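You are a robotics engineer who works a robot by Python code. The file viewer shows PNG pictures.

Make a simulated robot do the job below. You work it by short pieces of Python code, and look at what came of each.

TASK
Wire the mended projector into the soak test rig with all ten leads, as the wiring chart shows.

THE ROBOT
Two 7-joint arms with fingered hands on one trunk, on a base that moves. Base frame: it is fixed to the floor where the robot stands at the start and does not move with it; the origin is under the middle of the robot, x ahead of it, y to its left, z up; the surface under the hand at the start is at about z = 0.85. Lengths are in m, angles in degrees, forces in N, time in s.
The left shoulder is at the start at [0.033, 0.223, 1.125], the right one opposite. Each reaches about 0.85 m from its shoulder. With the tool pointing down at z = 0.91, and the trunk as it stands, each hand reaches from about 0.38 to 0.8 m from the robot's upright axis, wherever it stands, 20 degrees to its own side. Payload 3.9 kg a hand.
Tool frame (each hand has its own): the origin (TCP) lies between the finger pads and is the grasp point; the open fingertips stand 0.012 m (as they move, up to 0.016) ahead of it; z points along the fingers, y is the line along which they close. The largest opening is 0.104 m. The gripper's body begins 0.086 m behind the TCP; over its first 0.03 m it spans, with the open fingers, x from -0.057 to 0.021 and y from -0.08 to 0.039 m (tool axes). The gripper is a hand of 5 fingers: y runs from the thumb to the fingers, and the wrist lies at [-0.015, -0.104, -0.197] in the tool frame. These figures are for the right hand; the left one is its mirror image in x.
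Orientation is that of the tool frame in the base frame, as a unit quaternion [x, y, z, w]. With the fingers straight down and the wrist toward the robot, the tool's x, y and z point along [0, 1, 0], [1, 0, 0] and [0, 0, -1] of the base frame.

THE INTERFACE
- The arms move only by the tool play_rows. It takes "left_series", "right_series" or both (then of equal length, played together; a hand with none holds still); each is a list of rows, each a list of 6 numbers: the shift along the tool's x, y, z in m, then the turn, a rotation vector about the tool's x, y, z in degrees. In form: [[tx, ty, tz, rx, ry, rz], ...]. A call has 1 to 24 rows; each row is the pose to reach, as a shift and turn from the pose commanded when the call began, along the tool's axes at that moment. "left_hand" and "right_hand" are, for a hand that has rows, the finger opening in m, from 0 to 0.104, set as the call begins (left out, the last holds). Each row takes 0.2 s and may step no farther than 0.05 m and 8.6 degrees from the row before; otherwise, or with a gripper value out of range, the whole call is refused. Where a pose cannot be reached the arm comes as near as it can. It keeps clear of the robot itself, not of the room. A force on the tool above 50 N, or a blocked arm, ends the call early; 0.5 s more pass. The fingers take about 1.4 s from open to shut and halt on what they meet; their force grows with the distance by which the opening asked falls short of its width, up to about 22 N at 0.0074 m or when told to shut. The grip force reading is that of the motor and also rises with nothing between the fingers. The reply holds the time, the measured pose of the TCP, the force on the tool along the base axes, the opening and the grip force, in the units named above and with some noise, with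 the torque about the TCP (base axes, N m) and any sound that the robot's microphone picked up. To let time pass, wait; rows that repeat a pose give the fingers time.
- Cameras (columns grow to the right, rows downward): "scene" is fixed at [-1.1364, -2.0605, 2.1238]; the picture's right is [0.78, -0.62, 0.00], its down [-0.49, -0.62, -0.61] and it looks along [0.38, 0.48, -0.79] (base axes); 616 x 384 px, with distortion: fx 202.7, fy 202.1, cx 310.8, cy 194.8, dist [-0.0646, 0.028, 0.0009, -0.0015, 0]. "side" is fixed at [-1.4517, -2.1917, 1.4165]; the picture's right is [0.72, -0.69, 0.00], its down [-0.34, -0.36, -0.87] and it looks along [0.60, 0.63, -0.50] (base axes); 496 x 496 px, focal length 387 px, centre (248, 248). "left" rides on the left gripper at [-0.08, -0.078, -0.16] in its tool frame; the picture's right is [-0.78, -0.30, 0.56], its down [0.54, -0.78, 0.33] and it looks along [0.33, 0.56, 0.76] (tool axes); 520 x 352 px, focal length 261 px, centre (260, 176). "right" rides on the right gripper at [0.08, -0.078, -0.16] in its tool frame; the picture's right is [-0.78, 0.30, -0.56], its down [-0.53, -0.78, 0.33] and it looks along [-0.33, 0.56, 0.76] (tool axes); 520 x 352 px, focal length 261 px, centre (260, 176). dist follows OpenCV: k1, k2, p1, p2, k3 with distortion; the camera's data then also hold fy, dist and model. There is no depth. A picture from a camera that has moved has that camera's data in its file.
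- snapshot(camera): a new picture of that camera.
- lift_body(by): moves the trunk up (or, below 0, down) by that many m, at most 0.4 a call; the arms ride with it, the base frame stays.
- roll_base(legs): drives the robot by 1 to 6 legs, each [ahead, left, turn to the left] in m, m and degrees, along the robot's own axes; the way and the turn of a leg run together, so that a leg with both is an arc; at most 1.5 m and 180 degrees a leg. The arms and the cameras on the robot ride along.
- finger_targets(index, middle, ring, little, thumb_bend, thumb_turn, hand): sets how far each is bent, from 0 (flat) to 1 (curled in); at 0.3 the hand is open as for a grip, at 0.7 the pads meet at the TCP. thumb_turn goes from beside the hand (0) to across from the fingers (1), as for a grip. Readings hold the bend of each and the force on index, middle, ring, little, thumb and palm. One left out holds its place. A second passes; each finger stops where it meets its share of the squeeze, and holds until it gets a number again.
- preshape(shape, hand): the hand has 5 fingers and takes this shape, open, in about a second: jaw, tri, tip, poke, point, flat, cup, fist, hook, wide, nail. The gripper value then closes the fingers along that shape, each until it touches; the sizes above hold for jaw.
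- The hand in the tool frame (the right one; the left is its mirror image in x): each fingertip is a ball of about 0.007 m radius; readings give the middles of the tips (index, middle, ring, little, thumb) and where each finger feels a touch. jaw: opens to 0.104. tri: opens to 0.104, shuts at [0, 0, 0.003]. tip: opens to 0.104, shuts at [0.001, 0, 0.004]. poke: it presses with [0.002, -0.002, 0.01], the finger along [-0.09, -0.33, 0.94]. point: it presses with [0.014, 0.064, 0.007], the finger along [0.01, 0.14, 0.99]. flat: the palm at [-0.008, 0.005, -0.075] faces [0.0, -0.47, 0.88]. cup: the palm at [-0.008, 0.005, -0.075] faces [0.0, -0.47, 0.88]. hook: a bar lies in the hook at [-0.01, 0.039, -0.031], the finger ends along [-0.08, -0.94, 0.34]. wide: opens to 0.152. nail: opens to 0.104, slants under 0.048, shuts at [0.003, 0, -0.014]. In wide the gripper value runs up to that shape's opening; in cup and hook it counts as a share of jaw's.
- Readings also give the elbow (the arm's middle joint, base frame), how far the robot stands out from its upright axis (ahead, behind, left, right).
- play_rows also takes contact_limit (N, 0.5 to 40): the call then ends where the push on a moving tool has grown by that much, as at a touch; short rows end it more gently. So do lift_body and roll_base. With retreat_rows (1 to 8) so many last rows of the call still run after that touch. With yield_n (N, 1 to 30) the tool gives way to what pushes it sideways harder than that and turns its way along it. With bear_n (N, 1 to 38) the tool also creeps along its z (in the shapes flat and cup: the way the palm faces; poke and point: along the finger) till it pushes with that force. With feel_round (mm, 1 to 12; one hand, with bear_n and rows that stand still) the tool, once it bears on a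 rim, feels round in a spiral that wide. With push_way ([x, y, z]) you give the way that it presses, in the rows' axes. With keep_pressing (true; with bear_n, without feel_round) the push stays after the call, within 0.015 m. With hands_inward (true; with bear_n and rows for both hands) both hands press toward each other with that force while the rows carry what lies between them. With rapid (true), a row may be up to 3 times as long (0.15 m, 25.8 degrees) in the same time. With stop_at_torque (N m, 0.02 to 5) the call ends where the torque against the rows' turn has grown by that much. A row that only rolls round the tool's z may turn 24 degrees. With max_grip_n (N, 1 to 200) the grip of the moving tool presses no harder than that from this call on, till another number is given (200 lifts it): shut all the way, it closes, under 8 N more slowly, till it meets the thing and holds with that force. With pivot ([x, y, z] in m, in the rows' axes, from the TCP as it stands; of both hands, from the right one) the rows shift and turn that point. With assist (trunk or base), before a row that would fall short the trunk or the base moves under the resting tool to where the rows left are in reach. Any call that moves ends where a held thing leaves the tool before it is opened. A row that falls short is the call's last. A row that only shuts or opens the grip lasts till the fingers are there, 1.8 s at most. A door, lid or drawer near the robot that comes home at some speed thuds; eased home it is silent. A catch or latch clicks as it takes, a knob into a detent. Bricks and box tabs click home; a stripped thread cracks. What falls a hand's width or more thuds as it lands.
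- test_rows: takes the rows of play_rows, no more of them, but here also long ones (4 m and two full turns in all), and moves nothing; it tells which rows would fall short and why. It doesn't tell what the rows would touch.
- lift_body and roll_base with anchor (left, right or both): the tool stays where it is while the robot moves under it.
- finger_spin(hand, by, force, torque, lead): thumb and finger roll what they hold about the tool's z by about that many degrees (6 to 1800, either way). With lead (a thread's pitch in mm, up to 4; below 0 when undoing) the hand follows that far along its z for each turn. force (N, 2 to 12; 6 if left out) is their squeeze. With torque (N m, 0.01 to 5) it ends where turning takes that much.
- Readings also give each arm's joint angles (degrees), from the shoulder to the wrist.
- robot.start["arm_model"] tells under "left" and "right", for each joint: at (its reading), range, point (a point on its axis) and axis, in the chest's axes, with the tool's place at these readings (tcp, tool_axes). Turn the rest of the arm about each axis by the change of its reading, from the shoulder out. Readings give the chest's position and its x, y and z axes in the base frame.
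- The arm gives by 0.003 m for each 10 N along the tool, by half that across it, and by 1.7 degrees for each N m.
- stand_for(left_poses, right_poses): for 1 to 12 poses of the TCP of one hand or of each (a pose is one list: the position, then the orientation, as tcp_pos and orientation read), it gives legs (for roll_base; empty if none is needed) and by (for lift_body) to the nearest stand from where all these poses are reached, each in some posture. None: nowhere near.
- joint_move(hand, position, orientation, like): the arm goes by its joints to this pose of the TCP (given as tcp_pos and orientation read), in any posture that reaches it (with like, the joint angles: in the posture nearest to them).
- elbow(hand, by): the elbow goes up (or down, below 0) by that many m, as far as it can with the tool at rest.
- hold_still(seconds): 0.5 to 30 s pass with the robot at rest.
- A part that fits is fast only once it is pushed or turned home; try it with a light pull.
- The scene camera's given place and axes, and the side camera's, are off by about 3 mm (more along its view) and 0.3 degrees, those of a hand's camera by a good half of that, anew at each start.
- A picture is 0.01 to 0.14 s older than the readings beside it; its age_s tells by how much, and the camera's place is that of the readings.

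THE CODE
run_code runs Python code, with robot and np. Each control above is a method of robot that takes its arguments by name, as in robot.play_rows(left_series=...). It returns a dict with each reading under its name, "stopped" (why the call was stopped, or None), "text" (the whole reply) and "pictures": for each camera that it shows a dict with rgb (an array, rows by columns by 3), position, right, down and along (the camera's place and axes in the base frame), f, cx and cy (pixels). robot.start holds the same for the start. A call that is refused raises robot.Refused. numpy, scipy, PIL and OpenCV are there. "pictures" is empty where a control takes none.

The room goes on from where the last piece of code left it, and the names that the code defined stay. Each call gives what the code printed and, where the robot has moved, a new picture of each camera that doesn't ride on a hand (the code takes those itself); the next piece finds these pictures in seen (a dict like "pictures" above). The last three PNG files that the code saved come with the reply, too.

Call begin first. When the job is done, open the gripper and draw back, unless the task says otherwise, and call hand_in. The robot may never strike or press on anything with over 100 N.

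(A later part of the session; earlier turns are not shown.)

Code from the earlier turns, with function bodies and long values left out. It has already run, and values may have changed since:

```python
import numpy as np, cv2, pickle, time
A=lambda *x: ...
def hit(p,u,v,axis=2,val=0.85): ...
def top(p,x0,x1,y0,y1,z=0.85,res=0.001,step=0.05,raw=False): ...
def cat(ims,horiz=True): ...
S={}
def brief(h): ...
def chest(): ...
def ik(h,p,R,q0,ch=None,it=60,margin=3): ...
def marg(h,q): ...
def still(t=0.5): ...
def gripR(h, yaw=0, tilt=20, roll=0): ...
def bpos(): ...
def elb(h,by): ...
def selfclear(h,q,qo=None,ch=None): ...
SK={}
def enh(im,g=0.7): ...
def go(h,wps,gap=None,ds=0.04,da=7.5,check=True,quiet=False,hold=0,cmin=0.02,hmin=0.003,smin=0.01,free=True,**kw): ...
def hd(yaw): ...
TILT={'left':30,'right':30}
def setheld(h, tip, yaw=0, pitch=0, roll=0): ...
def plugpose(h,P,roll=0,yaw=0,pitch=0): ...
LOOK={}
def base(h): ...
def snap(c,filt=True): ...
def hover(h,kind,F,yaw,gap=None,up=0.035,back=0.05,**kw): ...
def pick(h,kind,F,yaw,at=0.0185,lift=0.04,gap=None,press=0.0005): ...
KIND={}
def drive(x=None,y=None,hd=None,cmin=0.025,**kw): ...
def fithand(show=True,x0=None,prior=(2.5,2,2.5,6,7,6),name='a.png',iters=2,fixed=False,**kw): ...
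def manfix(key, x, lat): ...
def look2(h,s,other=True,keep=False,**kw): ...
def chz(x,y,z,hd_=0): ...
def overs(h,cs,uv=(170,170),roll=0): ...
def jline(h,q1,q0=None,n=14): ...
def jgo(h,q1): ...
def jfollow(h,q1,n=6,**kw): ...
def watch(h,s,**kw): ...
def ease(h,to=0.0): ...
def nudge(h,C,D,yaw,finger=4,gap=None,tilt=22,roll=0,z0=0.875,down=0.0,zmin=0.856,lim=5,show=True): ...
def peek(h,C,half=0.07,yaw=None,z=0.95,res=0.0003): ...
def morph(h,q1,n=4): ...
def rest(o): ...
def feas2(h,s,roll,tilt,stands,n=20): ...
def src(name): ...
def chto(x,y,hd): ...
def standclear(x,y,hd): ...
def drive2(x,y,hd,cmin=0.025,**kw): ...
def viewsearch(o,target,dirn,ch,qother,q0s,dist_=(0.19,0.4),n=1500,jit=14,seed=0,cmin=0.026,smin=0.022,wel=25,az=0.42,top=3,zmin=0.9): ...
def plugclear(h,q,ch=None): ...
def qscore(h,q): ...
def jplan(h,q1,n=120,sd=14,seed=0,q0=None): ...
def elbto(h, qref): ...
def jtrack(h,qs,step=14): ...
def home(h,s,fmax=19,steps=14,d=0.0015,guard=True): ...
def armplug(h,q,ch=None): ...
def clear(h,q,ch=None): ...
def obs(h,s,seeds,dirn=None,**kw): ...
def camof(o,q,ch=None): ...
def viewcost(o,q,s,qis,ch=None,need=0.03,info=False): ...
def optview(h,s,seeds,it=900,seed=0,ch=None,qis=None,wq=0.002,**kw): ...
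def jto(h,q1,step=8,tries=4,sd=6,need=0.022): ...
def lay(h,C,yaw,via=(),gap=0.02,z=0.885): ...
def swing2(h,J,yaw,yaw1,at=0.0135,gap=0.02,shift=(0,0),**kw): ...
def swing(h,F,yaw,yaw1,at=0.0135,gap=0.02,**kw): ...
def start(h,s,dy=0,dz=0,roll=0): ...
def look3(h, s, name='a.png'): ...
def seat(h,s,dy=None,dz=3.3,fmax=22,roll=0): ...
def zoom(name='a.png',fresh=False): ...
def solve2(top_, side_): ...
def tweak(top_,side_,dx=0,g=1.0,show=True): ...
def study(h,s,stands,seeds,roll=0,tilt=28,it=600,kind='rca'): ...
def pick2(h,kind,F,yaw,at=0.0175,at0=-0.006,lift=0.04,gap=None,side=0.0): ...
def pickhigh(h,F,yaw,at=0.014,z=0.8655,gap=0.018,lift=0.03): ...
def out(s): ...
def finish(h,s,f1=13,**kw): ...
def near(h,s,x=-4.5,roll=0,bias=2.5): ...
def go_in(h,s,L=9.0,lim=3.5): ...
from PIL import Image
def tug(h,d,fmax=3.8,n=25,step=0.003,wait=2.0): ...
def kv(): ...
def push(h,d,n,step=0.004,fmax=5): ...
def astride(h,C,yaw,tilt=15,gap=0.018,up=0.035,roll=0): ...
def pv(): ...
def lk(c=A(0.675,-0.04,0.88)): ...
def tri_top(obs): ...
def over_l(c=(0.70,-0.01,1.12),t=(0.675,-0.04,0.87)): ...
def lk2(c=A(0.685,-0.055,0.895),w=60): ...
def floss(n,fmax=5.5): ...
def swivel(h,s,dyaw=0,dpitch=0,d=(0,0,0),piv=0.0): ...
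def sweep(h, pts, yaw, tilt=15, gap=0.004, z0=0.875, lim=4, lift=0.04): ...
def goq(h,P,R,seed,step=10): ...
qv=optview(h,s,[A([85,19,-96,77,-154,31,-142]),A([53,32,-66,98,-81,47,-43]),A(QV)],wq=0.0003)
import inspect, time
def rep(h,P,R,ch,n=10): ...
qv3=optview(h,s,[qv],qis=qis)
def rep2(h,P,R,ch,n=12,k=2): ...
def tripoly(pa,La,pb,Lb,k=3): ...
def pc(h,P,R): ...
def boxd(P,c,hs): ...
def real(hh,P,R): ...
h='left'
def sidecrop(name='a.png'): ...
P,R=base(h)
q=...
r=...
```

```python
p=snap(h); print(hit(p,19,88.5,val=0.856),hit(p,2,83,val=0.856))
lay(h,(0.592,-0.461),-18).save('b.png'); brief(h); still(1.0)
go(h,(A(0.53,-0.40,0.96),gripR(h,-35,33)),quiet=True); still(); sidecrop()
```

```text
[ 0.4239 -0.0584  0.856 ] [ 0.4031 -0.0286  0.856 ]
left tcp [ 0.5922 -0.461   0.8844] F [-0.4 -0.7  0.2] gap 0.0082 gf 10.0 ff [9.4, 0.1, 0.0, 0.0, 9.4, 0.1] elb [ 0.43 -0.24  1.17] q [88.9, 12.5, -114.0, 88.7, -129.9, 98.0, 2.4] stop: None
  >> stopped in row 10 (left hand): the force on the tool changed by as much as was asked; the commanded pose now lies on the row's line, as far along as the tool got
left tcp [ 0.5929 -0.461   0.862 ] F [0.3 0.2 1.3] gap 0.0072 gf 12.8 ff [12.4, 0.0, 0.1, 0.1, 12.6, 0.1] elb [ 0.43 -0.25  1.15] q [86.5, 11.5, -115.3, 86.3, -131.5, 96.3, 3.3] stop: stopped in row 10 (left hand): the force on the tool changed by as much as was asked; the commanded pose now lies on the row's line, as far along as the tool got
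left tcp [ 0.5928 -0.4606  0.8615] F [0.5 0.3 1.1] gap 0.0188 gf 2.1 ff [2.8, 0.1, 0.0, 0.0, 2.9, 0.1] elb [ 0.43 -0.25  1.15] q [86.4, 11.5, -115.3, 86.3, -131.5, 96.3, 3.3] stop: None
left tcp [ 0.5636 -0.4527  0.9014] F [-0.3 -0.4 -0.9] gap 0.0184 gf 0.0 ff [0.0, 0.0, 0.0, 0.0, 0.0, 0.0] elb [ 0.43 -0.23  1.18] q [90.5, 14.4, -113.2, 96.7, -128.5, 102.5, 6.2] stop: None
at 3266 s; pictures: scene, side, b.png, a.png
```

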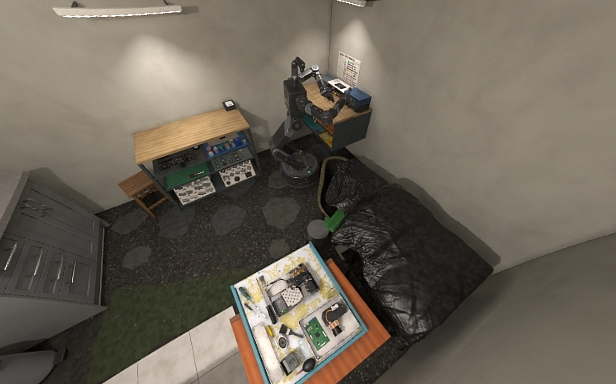

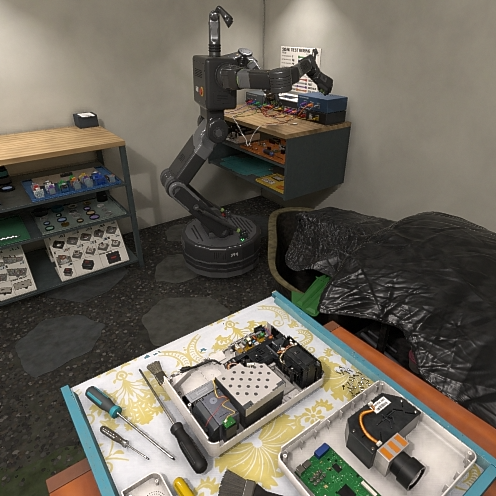

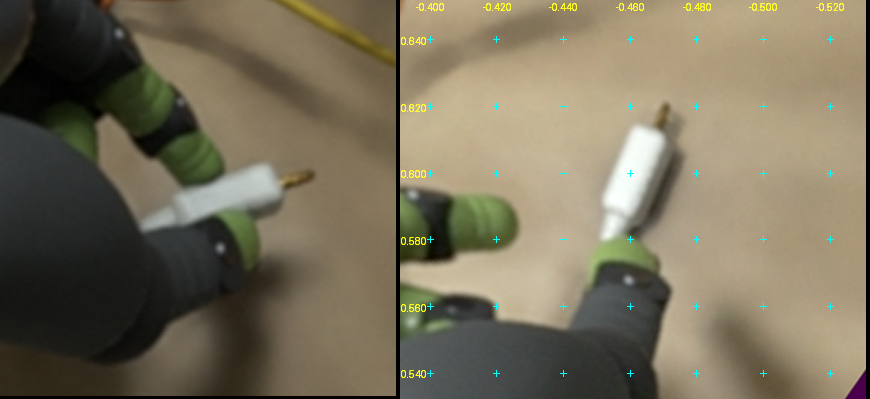

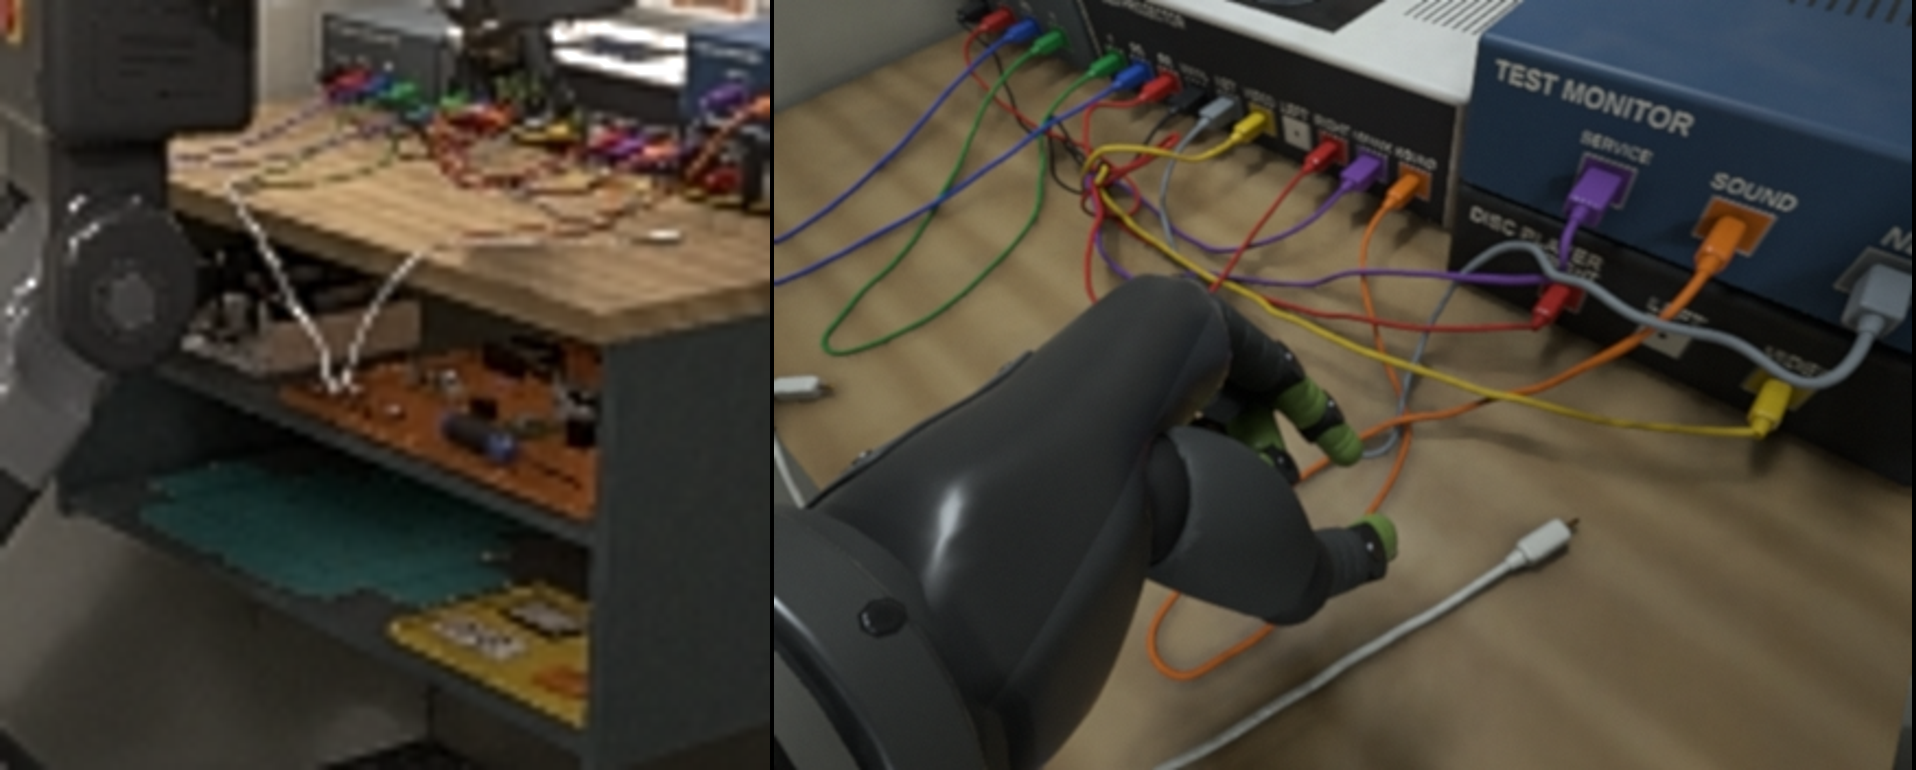

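```python
go(h,(A(0.53,-0.36,1.0),gripR(h,-50,30)),quiet=True)
drive2(0.02,-0.41,15); brief(h)
TILT[h]=27; F=(0.418,-0.05); yw=-55
R=gripR(h,yw,27); print(rep2(h,A(0.408,-0.036,0.8625),R,chest()))
P=A(F[0],F[1],0.8625+0.075)-hd(yw)*0.05
goq(h,P,R,A([88,60,-112,108,-135,35,-90])); brief(h)
Ff=hover(h,'rca',F,yw,gap=0.022); p=snap(h); enh(top(p,0.36,0.46,-0.10,0.02,z=0.8535,res=0.0002,step=0.01),0.8).save('b.png')
```

```text
left clear 0.140 tcp [ 0.421 -0.107  1.   ] elb [0.14 0.09 1.26]
   right clear 0.153 tcp [ 0.591 -0.525  1.108] elb [ 0.29 -0.89  1.21]
base [ 0.0182 -0.4118 15.05  ] None [0.555, 0.365, 0.522, 0.598]
left tcp [ 0.4224 -0.1059  1.    ] F [ 0.5  0.7 -0.6] gap 0.0184 gf 0.0 ff [0.0, 0.0, 0.1, 0.0, 0.0, 0.0] elb [0.14 0.09 1.26] q [110.2, 46.6, -116.7, 130.0, -133.3, 85.6, -25.4] stop: None
[  18.   57.  -29.  115. -145.   56. -108.] m19 c0.058 | [ 69.  70. -95. 115.  29. -41. 104.] m29 c0.058
target [  94.   78. -109.  121. -134.   41.  -87.] 0.0 23
  via [ 102.   62. -113.  126. -134.   63.  -56.] score 0.059 cap 0.045
left tcp [ 0.3885 -0.0088  0.9147] F [-0.1 -1.   0. ] gap 0.0184 gf 0.0 ff [0.1, 0.0, 0.0, 0.0, 0.0, 0.0] elb [-0.02  0.14  1.17] q [99.9, 78.7, -114.7, 121.6, -133.2, 40.6, -86.8] stop: None
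left tcp [ 0.3892 -0.0094  0.9393] F [-0.7  0.4  0. ] gap 0.0184 gf 0.1 ff [0.0, 0.1, 0.1, 0.1, 0.0, 0.0] elb [-0.03  0.14  1.17] q [102.3, 79.5, -112.8, 123.0, -129.3, 43.8, -89.6] stop: None
left tcp [ 0.3912 -0.0098  0.8974] F [-0.   0.4  0. ] gap 0.0194 gf 0.0 ff [0.0, 0.0, 0.0, 0.0, 0.1, 0.1] elb [-0.01  0.14  1.16] q [95.9, 77.8, -114.0, 120.9, -138.6, 38.8, -83.1] stop: None
  plug front [ 0.4218 -0.0523  0.8561] yaw -48.4 score 187 []
at 3285 s; pictures: scene, side, a.png, b.png
```

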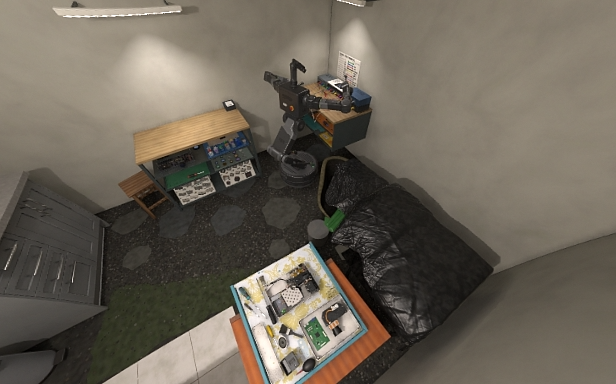

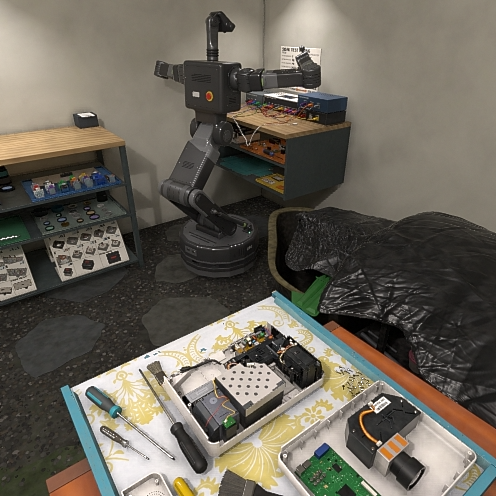

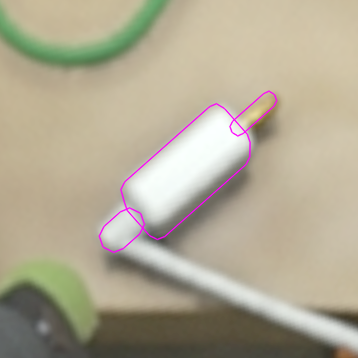

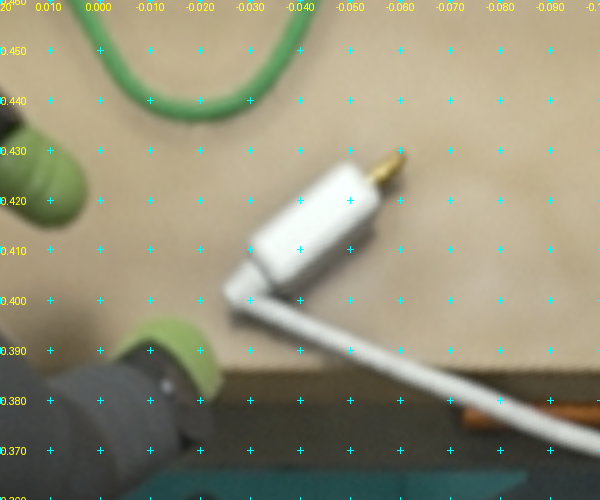

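```python
F,yaw=Ff[0],Ff[1]; yw=-49
C=A(F[0],F[1],0)-hd(yaw)*0.0148
pick(h,'rca',C+hd(yw)*0.017,yw,at=0.017,gap=0.019,press=0.0005,lift=0.025).save('a.png')
setheld(h,(28.5,-1.5,-5.5),yaw=-1); brief(h)
```

```text
>> stopped in row 9 (left hand): the force on the tool changed by as much as was asked; the commanded pose now lies on the row's line, as far along as the tool got
left tcp [ 0.4113 -0.0405  0.8636] F [-0.2  0.2  0.2] gap 0.0201 gf 0.0 ff [0.0, 0.1, 0.0, 0.0, 0.1, 0.0] elb [0.04 0.13 1.15] q [87.6, 68.5, -112.3, 119.8, -153.2, 46.2, -62.7] stop: stopped in row 9 (left hand): the force on the tool changed by as much as was asked; the commanded pose now lies on the row's line, as far along as the tool got
left tcp [ 0.4111 -0.0407  0.8621] F [1.  0.9 0.2] gap 0.0105 gf 2.9 ff [2.9, 0.0, 0.0, 0.1, 2.9, 0.0] elb [0.04 0.13 1.15] q [87.4, 68.4, -112.3, 119.8, -153.4, 46.3, -62.6] stop: None
left tcp [ 0.4108 -0.0402  0.8623] F [ 0.6 -0.  -0.1] gap 0.0068 gf 9.7 ff [9.3, 0.0, 0.0, 0.0, 9.2, 0.1] elb [0.04 0.13 1.15] q [87.5, 68.5, -112.3, 119.8, -153.4, 46.3, -62.6] stop: None
left tcp [ 0.4094 -0.0389  0.8869] F [-0.3  0.3  0.4] gap 0.0067 gf 10.2 ff [9.1, 0.0, 0.0, 0.1, 9.3, 0.1] elb [0.03 0.14 1.16] q [90.8, 69.8, -111.3, 122.0, -148.1, 48.6, -66.5] stop: None
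left tcp [ 0.4096 -0.0386  0.8867] F [ 0.3  0.3 -0.4] gap 0.0067 gf 10.1 ff [9.1, 0.1, 0.0, 0.0, 9.3, 0.1] elb [0.03 0.14 1.16] q [90.8, 69.8, -111.3, 121.9, -148.1, 48.6, -66.5] stop: None
at 3295 s; pictures: scene, side, a.png
```

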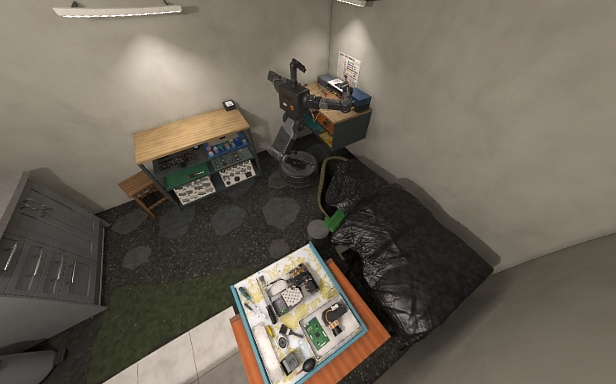

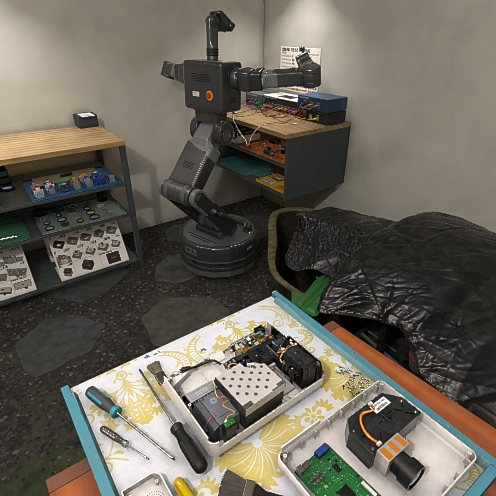

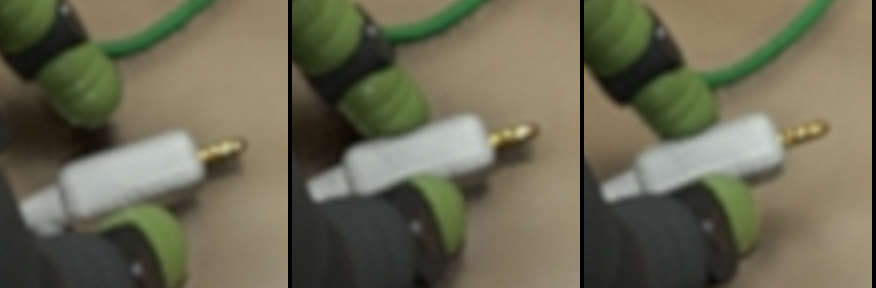

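```python
r=go(h,[(A(0.45,-0.05,0.915),gripR(h,-42,27)),(A(0.52,-0.075,0.935),gripR(h,-25,27)),(A(0.58,-0.11,0.945),gripR(h,-15,27))],ds=0.006,da=4,contact_limit=2.5); still(1.0); brief(h); sidecrop()
CAMZ=0.925; s='P_LEFT'
o=study('left','P_LEFT',[(0.17,-0.41,1.196,15),(0.22,-0.40,1.196,10)],[A(qv3),A(qv),A([45,-11,-34,68,-121,17,71])],tilt=27,it=600)
```

```text
left tcp [ 0.5811 -0.1097  0.9443] F [ 0.1 -0.5 -1.2] gap 0.0068 gf 10.1 ff [9.5, 0.1, 0.0, 0.0, 9.7, 0.0] elb [0.23 0.02 1.17] q [91.8, 28.3, -100.1, 90.4, -135.5, 83.5, -41.8] stop: None
left tcp [ 0.5809 -0.1096  0.9445] F [ 0.4  0.5 -0.3] gap 0.0064 gf 9.8 ff [8.8, 0.0, 0.1, 0.0, 8.8, 0.0] elb [0.23 0.02 1.17] q [91.9, 28.3, -100.1, 90.5, -135.6, 83.5, -41.8] stop: None
(0.17, -0.41, 1.196, 15) [  89.   12. -111.   79. -130.   88.  -20.] marg 27 30 e 0.0000 clear 0.039
   cost 7.34 pen 0.06 D 0.31 el 20 az 24 uv [56. 87.] cl [0.056 0.061 0.033 0.035 0.064] q [  66.   41.  -91.  113. -106.   16.    5.] cam [ 0.646 -0.422  0.989]
   cost 7.55 pen 0.07 D 0.29 el 28 az 24 uv [55. 60.] cl [0.046 0.061 0.04  0.035 0.098] q [  61.   38.  -79.  110. -104.   36.  -12.] cam [ 0.658 -0.393  1.023]
   cost 42.62 pen 36.38 D 0.19 el 28 az 34 uv [147. 123.] cl [ 0.027  0.03  -0.024  0.089  0.046] q [  48.   -6.  -25.   67. -139.   46.   83.] cam [ 0.671 -0.297  0.971]
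(0.22, -0.4, 1.196, 10) [  93.   21. -117.   97. -127.   93.   -7.] marg 22 25 e 0.0000 clear 0.039
   cost 7.37 pen 0.17 D 0.29 el 25 az 25 uv [66. 48.] cl [0.048 0.065 0.032 0.039 0.08 ] q [  61.   35.  -86.  116. -117.   24.    5.] cam [ 0.654 -0.398  1.005]
   cost 7.13 pen 0.00 D 0.28 el 26 az 24 uv [65. 45.] cl [0.041 0.057 0.038 0.031 0.083] q [  73.   34. -100.  114. -115.   18.    5.] cam [ 0.661 -0.392  1.008]
   cost 25.47 pen 14.77 D 0.32 el 54 az 40 uv [124. 242.] cl [0.105 0.112 0.012 0.163 0.214] q [  64.  -10.  -35.   70. -123.   84.  107.] cam [ 0.643 -0.302  1.139]
at 3307 s; pictures: scene, side, a.png
```

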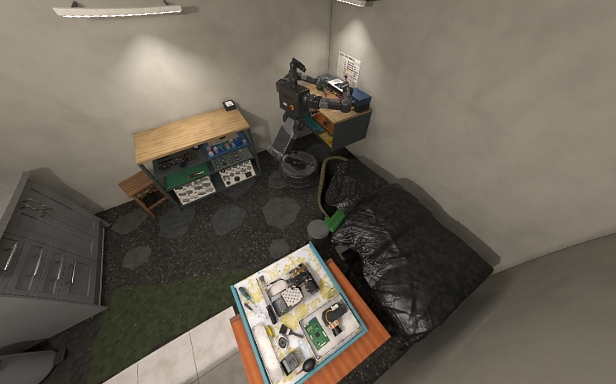

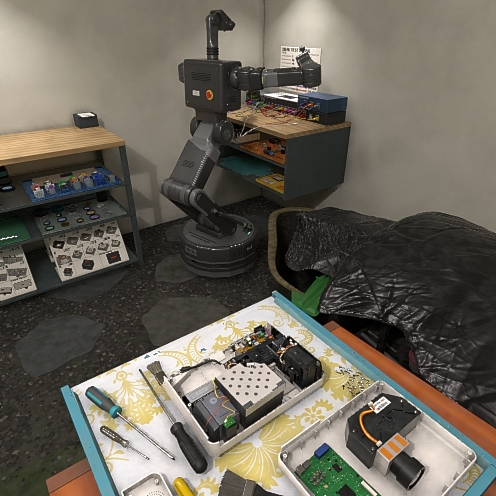

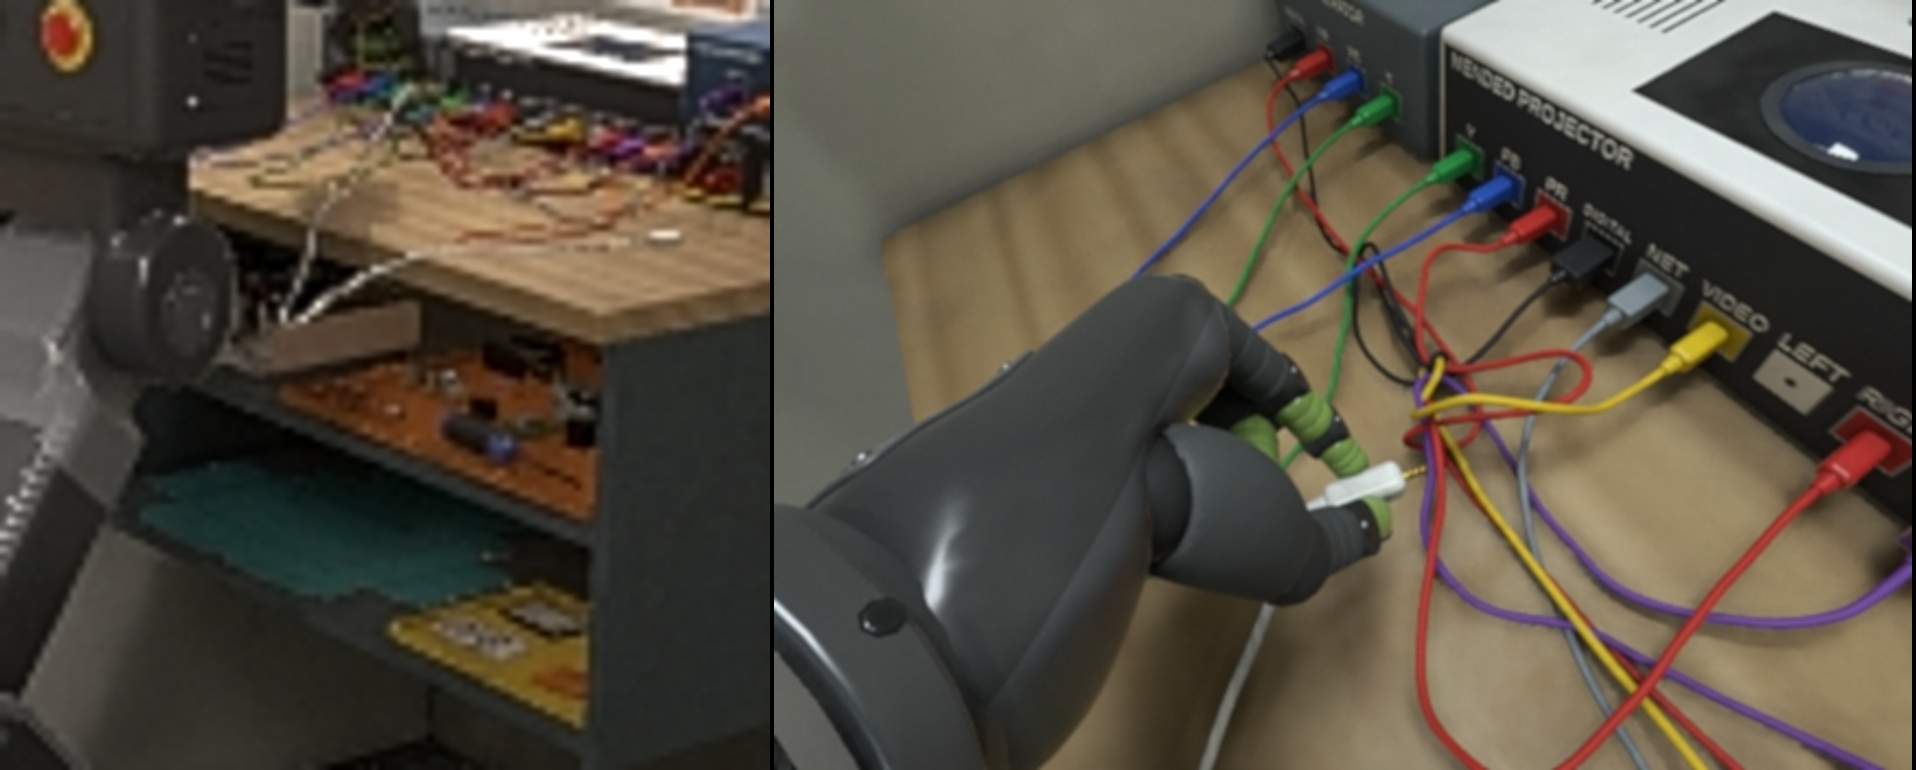

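```python
qv5=o[1][2]; print(qv5.round())
r=go(h,[(A(0.60,-0.135,0.95),gripR(h,-5,27))],ds=0.006,da=4,contact_limit=2.5); elb(h,0.04)
b=bpos(); drive2(b[0]+0.09,b[1],b[2],contact_limit=3); brief(h)
print(standclear(0.22,-0.40,10))
drive(0.22,-0.40,10,anchor='left'); brief(h); brief('right'); sidecrop()
```

```text
[  73.   34. -100.  114. -115.   18.    5.]
left tcp [ 0.6002 -0.1345  0.9493] F [-0.5 -0.3 -0.3] gap 0.0064 gf 9.6 ff [8.9, 0.1, 0.0, 0.0, 8.8, 0.1] elb [ 0.27 -0.03  1.17] q [91.3, 18.4, -98.6, 80.1, -133.0, 91.2, -35.9] stop: None
left tcp [ 0.6003 -0.1344  0.9493] F [0.8 0.3 0.1] gap 0.0061 gf 10.2 ff [9.5, 0.1, 0.0, 0.0, 9.5, 0.0] elb [ 0.27 -0.04  1.21] q [101.3, 16.1, -113.1, 80.5, -121.8, 83.5, -29.9] stop: None
   left clear 0.077 tcp [ 0.689 -0.133  0.951] elb [ 0.36 -0.04  1.21]
   right clear 0.097 tcp [ 0.681 -0.525  1.108] elb [ 0.38 -0.89  1.2 ]
base [ 0.1122 -0.4141 15.25  ] None [0.648, 0.375, 0.37, 0.598]
left tcp [ 0.6894 -0.1352  0.9503] F [0.5 0.2 0.2] gap 0.0076 gf 9.5 ff [9.2, 0.0, 0.1, 0.0, 9.1, 0.0] elb [ 0.36 -0.04  1.21] q [101.2, 16.0, -113.0, 80.3, -121.8, 83.5, -30.0] stop: None
   left clear 0.006 tcp [ 0.821 -0.172  0.95 ] elb [ 0.5  -0.05  1.21]
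   right clear 0.084 tcp [ 0.777 -0.561  1.107] elb [ 0.44 -0.89  1.2 ]
[np.float64(0.005635668104647446), np.float64(0.08351550041373024)]
base [ 0.219  -0.3956  9.75  ] None [0.555, 0.375, 0.45, 0.598]
left tcp [ 0.6895 -0.1342  0.9512] F [0.4 0.6 0.2] gap 0.007 gf 9.3 ff [8.6, 0.0, 0.0, 0.0, 8.7, 0.0] elb [0.46 0.03 1.22] q [105.2, 31.4, -114.8, 113.0, -123.0, 96.1, -12.1] stop: None
right tcp [ 0.7787 -0.5636  1.1064] F [ 1.2 -0.9  0.2] gap 0.0188 gf 0.1 ff [0.0, 0.1, 0.0, 0.0, 0.0, 0.0] elb [ 0.45 -0.89  1.2 ] q [106.4, 72.1, -91.6, 115.2, -108.1, 55.9, -75.3] stop: None
at 3317 s; pictures: scene, side, a.png
```

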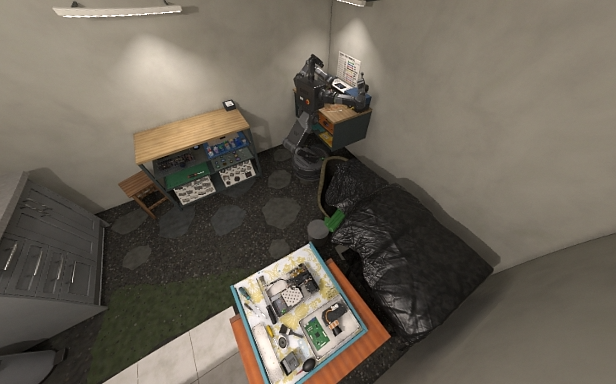

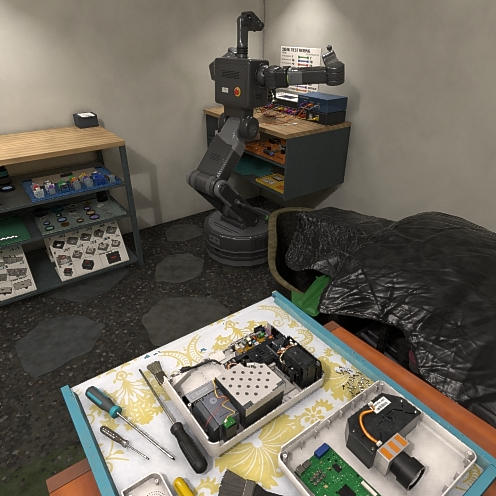

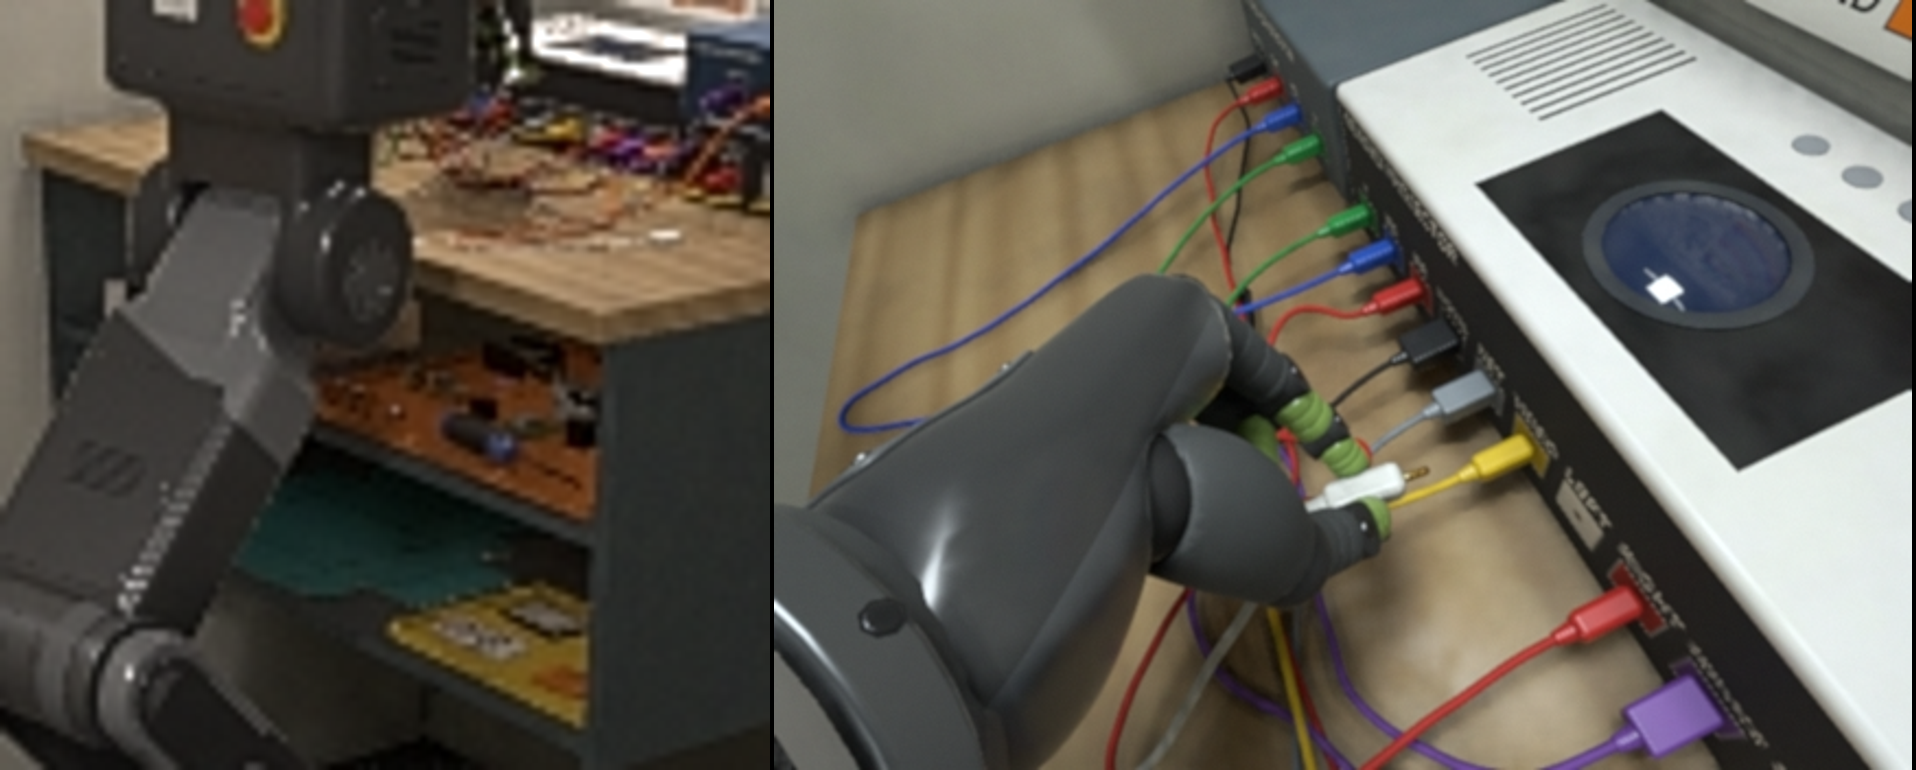

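```python
LOOK.clear(); KIND[h]='rca'
r=go(h,[plugpose(h,SK[s]+A(-0.022,0,0.04)),plugpose(h,SK[s]+A(-0.015,0,0.012)),plugpose(h,SK[s]+A(-0.015,0,0))],ds=0.005,contact_limit=3); still(); brief(h)
if not r['stopped']:
    jto('right',qv5,step=10); look2(h,s,prior=(2.5,2,2.5,3,10,8)); Image.fromarray(snap('right')['rgb']).resize((1040,704)).save('b.png')
```

```text
left tcp [ 0.7313 -0.1574  0.89  ] F [ 0.3  0.3 -0.8] gap 0.007 gf 9.8 ff [8.7, 0.0, 0.0, 0.0, 8.7, 0.0] elb [ 0.49 -0.02  1.18] q [96.4, 21.0, -115.6, 97.0, -124.5, 94.0, -8.1] stop: None
left tcp [ 0.7313 -0.1574  0.8901] F [ 0.1 -0.6 -1.1] gap 0.007 gf 10.1 ff [8.7, 0.0, 0.0, 0.1, 8.6, 0.1] elb [ 0.49 -0.02  1.18] q [96.4, 21.0, -115.6, 97.0, -124.5, 94.0, -8.1] stop: None
  via [ 101.   52. -108.  121. -103.   21.  -39.] score 0.008 cap 0.004
NOT MOVED: clearance arm 0.066 hand 0.036 self -0.006 [  98.   48. -109.  120. -106.   19.  -28.]
Traceback (most recent call last):
  File "code447", line 4, in <module>
    jto('right',qv5,step=10); look2(h,s,prior=(2.5,2,2.5,3,10,8)); Image.fromarray(snap('right')['rgb']).resize((1040,704)).save('b.png')
    ~~~^^^^^^^^^^^^^^^^^^^^^
RuntimeError: clearance
at 3331 s; pictures: scene, side
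```

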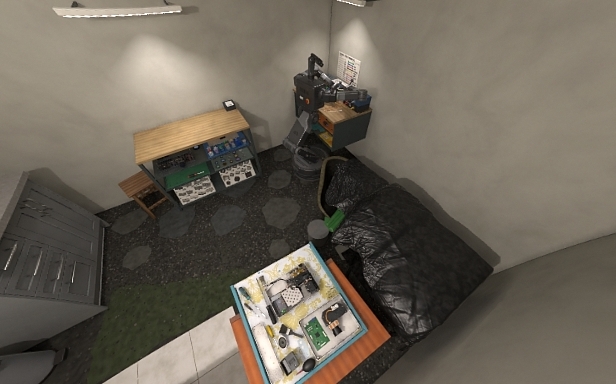

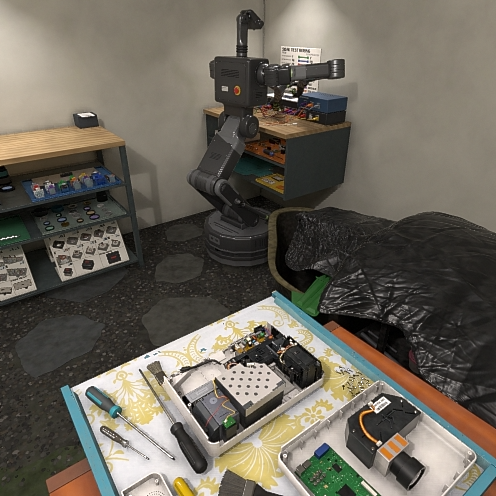

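```python
brief('right'); qr=A(S['right_joint angles']); print('now',qscore('right',qr),selfclear('right',qr),'target',qscore('right',qv5),selfclear('right',qv5),clear('right',qv5),plugclear('right',qv5))
qv5=optview(h,s,[qv5,A([66,41,-91,113,-106,16,5]),A([80,50,-100,115,-100,20,-10])],it=900); print(qv5.round(),qscore('right',qv5),selfclear('right',qv5))
```

```text
right tcp [ 0.6513 -0.333   1.0531] F [-0.  -1.3  0.5] gap 0.0188 gf 0.1 ff [0.1, 0.1, 0.0, 0.1, 0.0, 0.1] elb [ 0.53 -0.82  1.21] q [103.7, 51.6, -109.8, 121.9, -103.9, 20.7, -36.8] stop: None
now 0.02027757488395758 0.014277574883957582 target 0.01032052968137552 0.047360502148637906 0.04172358905832366 0.005320529681375521
   cost 6.78 pen 0.01 D 0.28 el 21 az 24 uv [58. 65.] cl [0.045 0.059 0.031 0.033 0.058] q [  65.   35.  -90.  116. -115.   18.   13.] cam [ 0.657 -0.4    0.983]
   cost 6.90 pen 0.00 D 0.30 el 20 az 21 uv [60. 52.] cl [0.037 0.061 0.034 0.035 0.058] q [ 63.  40. -87. 116. -89.  17. -18.] cam [ 0.665 -0.42   0.983]
   cost 7.31 pen 0.00 D 0.29 el 28 az 21 uv [58. 55.] cl [0.03  0.06  0.039 0.034 0.092] q [  85.   34. -107.  115.  -97.   17.   -6.] cam [ 0.673 -0.394  1.017]
[  65.   35.  -90.  116. -115.   18.   13.] 0.007622706317212056 0.02375708772471056
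at 3331 s; pictures: none, as the robot has not moved
```

```python
cands=[A([85,34,-107,115,-97,17,-6]),A([73,34,-100,114,-115,18,5]),A([75,40,-97,116,-95,17,-14]),A([72,42,-94,117,-95,17,-14])]
for q in cands:
    print(q,'self %.3f plug %.3f clear %.3f'%(selfclear('right',q),plugclear('right',q),clear('right',q)),'cam',camof('right',q)[0].round(3) if isinstance(camof('right',q),tuple) else camof('right',q)); viewcost('right',q,s,[A(S['left_joint angles'])],None,info=True)
    print('   line',[round(selfclear('right',qr+(q-qr)*t),3) for t in np.linspace(0,1,7)])
```

```text
[  85.   34. -107.  115.  -97.   17.   -6.] self 0.030 plug 0.029 clear 0.030 cam [ 0.674 -0.393  1.018]
   cost 7.62 pen 0.28 D 0.29 el 28 az 21 uv [61. 55.] cl [0.03  0.061 0.037 0.035 0.093] q [  85.   34. -107.  115.  -97.   17.   -6.] cam [ 0.674 -0.393  1.018]
   line [np.float64(0.014), np.float64(-0.003), np.float64(-0.013), np.float64(-0.01), np.float64(0.005), np.float64(0.017), np.float64(0.03)]
[  73.   34. -100.  114. -115.   18.    5.] self 0.050 plug 0.001 clear 0.040 cam [ 0.662 -0.393  0.985]
   cost 21.74 pen 15.10 D 0.28 el 22 az 23 uv [46. 73.] cl [0.04  0.033 0.057 0.007 0.06 ] q [  73.   34. -100.  114. -115.   18.    5.] cam [ 0.662 -0.393  0.985]
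   line [np.float64(0.014), np.float64(-0.003), np.float64(-0.009), np.float64(0.001), np.float64(0.014), np.float64(0.03), np.float64(0.05)]
[ 75.  40. -97. 116. -95.  17. -14.] self 0.020 plug 0.026 clear 0.022 cam [ 0.68  -0.421  1.014]
   cost 14.43 pen 6.50 D 0.31 el 25 az 18 uv [101.  64.] cl [0.022 0.067 0.027 0.041 0.089] q [ 75.  40. -97. 116. -95.  17. -14.] cam [ 0.68  -0.421  1.014]
   line [np.float64(0.014), np.float64(-0.001), np.float64(-0.011), np.float64(-0.012), np.float64(-0.004), np.float64(0.009), np.float64(0.02)]
[ 72.  42. -94. 117. -95.  17. -14.] self 0.019 plug 0.027 clear 0.023 cam [ 0.68  -0.433  1.011]
   cost 14.93 pen 6.81 D 0.31 el 24 az 17 uv [108.  70.] cl [0.023 0.069 0.026 0.043 0.086] q [ 72.  42. -94. 117. -95.  17. -14.] cam [ 0.68  -0.433  1.011]
   line [np.float64(0.014), np.float64(0.0), np.float64(-0.009), np.float64(-0.011), np.float64(-0.005), np.float64(0.006), np.float64(0.019)]
at 3331 s; pictures: none, as the robot has not moved
```

```python
qt=cands[0]; g=np.random.default_rng(1); bestp=None
def pscore(vs):
    qs=[qr]+list(vs)+[qt]; m=1
    for a,b in zip(qs[:-1],qs[1:]):
        for t in np.linspace(0.2,1,5): m=min(m,qscore('right',a+(b-a)*t))
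    return m
t0=time.time(); res=[]
m=(qr+qt)/2
for it_ in range(4):
    X=[m+g.normal(0,1,7)*A(8,8,8,7,12,6,12)*(1 if it_<2 else 0.6) for _ in range(50)]
    for x in X:
        x[5]=max(x[5],14); x[3]=min(x[3],138); res.append((pscore([x]),x))
    res.sort(key=lambda r:-r[0]); m=np.mean([r[1] for r in res[:4]],0); print(round(res[0][0],3),res[0][1].round(),time.time()-t0)
```

```text
0.014 [ 101.   45. -115.  124. -106.   24.  -34.] 4.23268723487854
0.023 [  95.   58. -114.  130. -103.   14.  -21.] 7.85347318649292
0.027 [  94.   58. -118.  135.  -97.   21.  -27.] 12.31777310371399
0.03 [ 101.   59. -127.  138. -107.   16.  -38.] 16.326862335205078
at 3331 s; pictures: none, as the robot has not moved
```

```python
jtrack('right',[res[0][1],qt],step=7); still(); brief('right'); brief('left')
look2(h,s,prior=(2.5,2,2.5,3,10,8)); Image.fromarray(snap('right')['rgb']).resize((1040,704)).save('b.png')
```

```text
right tcp [ 0.574  -0.2352  0.9702] F [0.  0.5 0.8] gap 0.0188 gf 0.1 ff [0.0, 0.0, 0.0, 0.1, 0.1, 0.0] elb [ 0.58 -0.73  1.15] q [84.8, 34.0, -106.8, 115.5, -99.6, 17.5, -3.4] stop: None
right tcp [ 0.5743 -0.2348  0.9705] F [-0.5 -0.1 -0.1] gap 0.0188 gf 0.1 ff [0.0, 0.1, 0.0, 0.0, 0.0, 0.0] elb [ 0.58 -0.73  1.15] q [84.9, 33.9, -106.8, 115.5, -99.4, 17.5, -3.4] stop: None
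left tcp [ 0.7317 -0.1573  0.8865] F [ 1.   0.6 -0.2] gap 0.0073 gf 9.9 ff [9.4, 0.0, 0.0, 0.0, 9.5, 0.0] elb [ 0.49 -0.03  1.19] q [93.3, 20.0, -116.8, 94.5, -126.2, 92.2, -7.5] stop: None
  fix left [-0.8 -0.2 -0.3] ['LEFT']
  no fix right
  fit [-0.4  0.6 -0.5 -0.4 -2.2  1.8] tip [-15.8   1.   -1.9] yaw 1.5 pitch -2.1 roll -0.3
at 3343 s; pictures: scene, side, a.png, b.png
```

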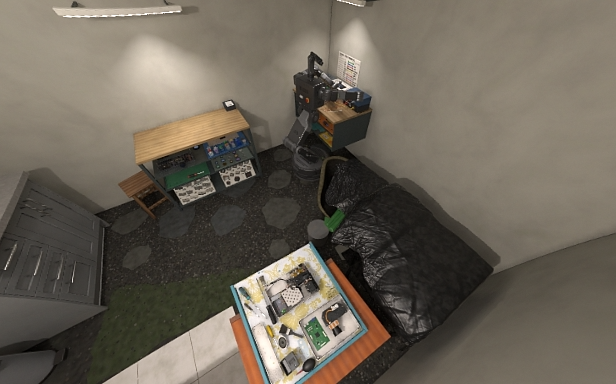

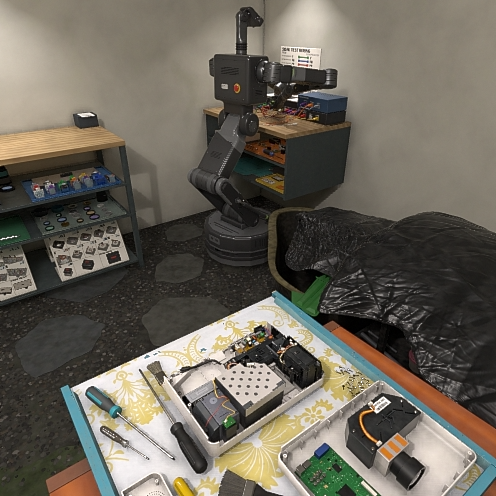

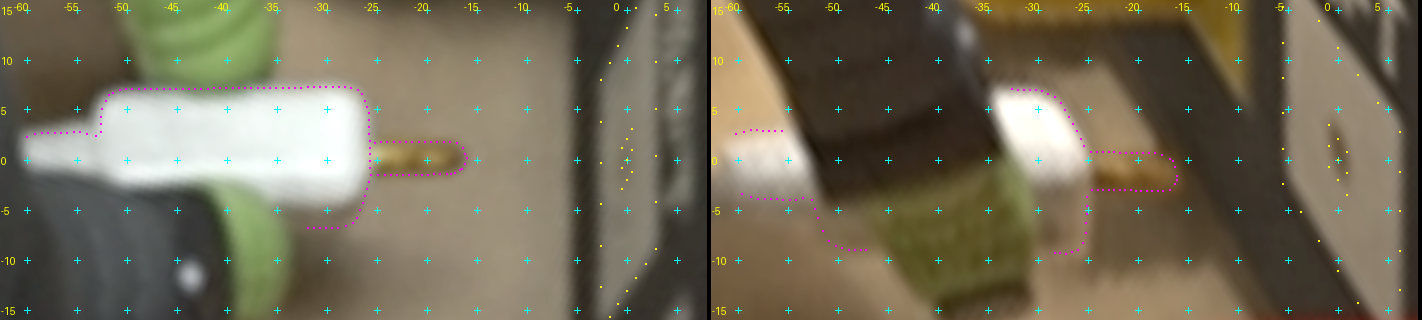

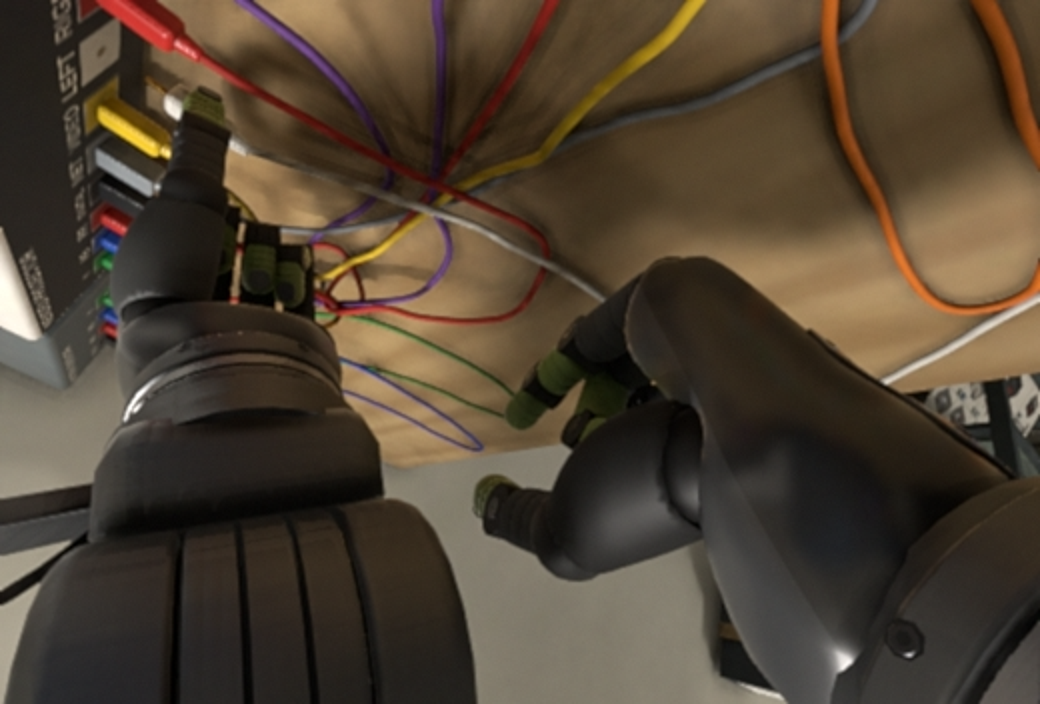

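```python
manfix('a',0.3,0.0); fithand(prior=(2.5,2,2.5,3,10,8),name='b.png'); near(h,s,x=-5)
```

```text
fit [-0.5  0.7 -0.6 -0.3 -2.   1.7] tip [-15.9   1.   -2. ] yaw 1.4 pitch -1.9 roll -0.3
  in grip [28.  -0.1 -6.9] off [-0.6 -0.2 -0.7]
  fit [-1.  -0.6  1.2 -0.4 -0.3 -2.5] tip [-5.9 -1.6  1.1] yaw -0.0 pitch -0.3 roll -0.5
at 3345 s; pictures: scene, side, b.png, a.png
```

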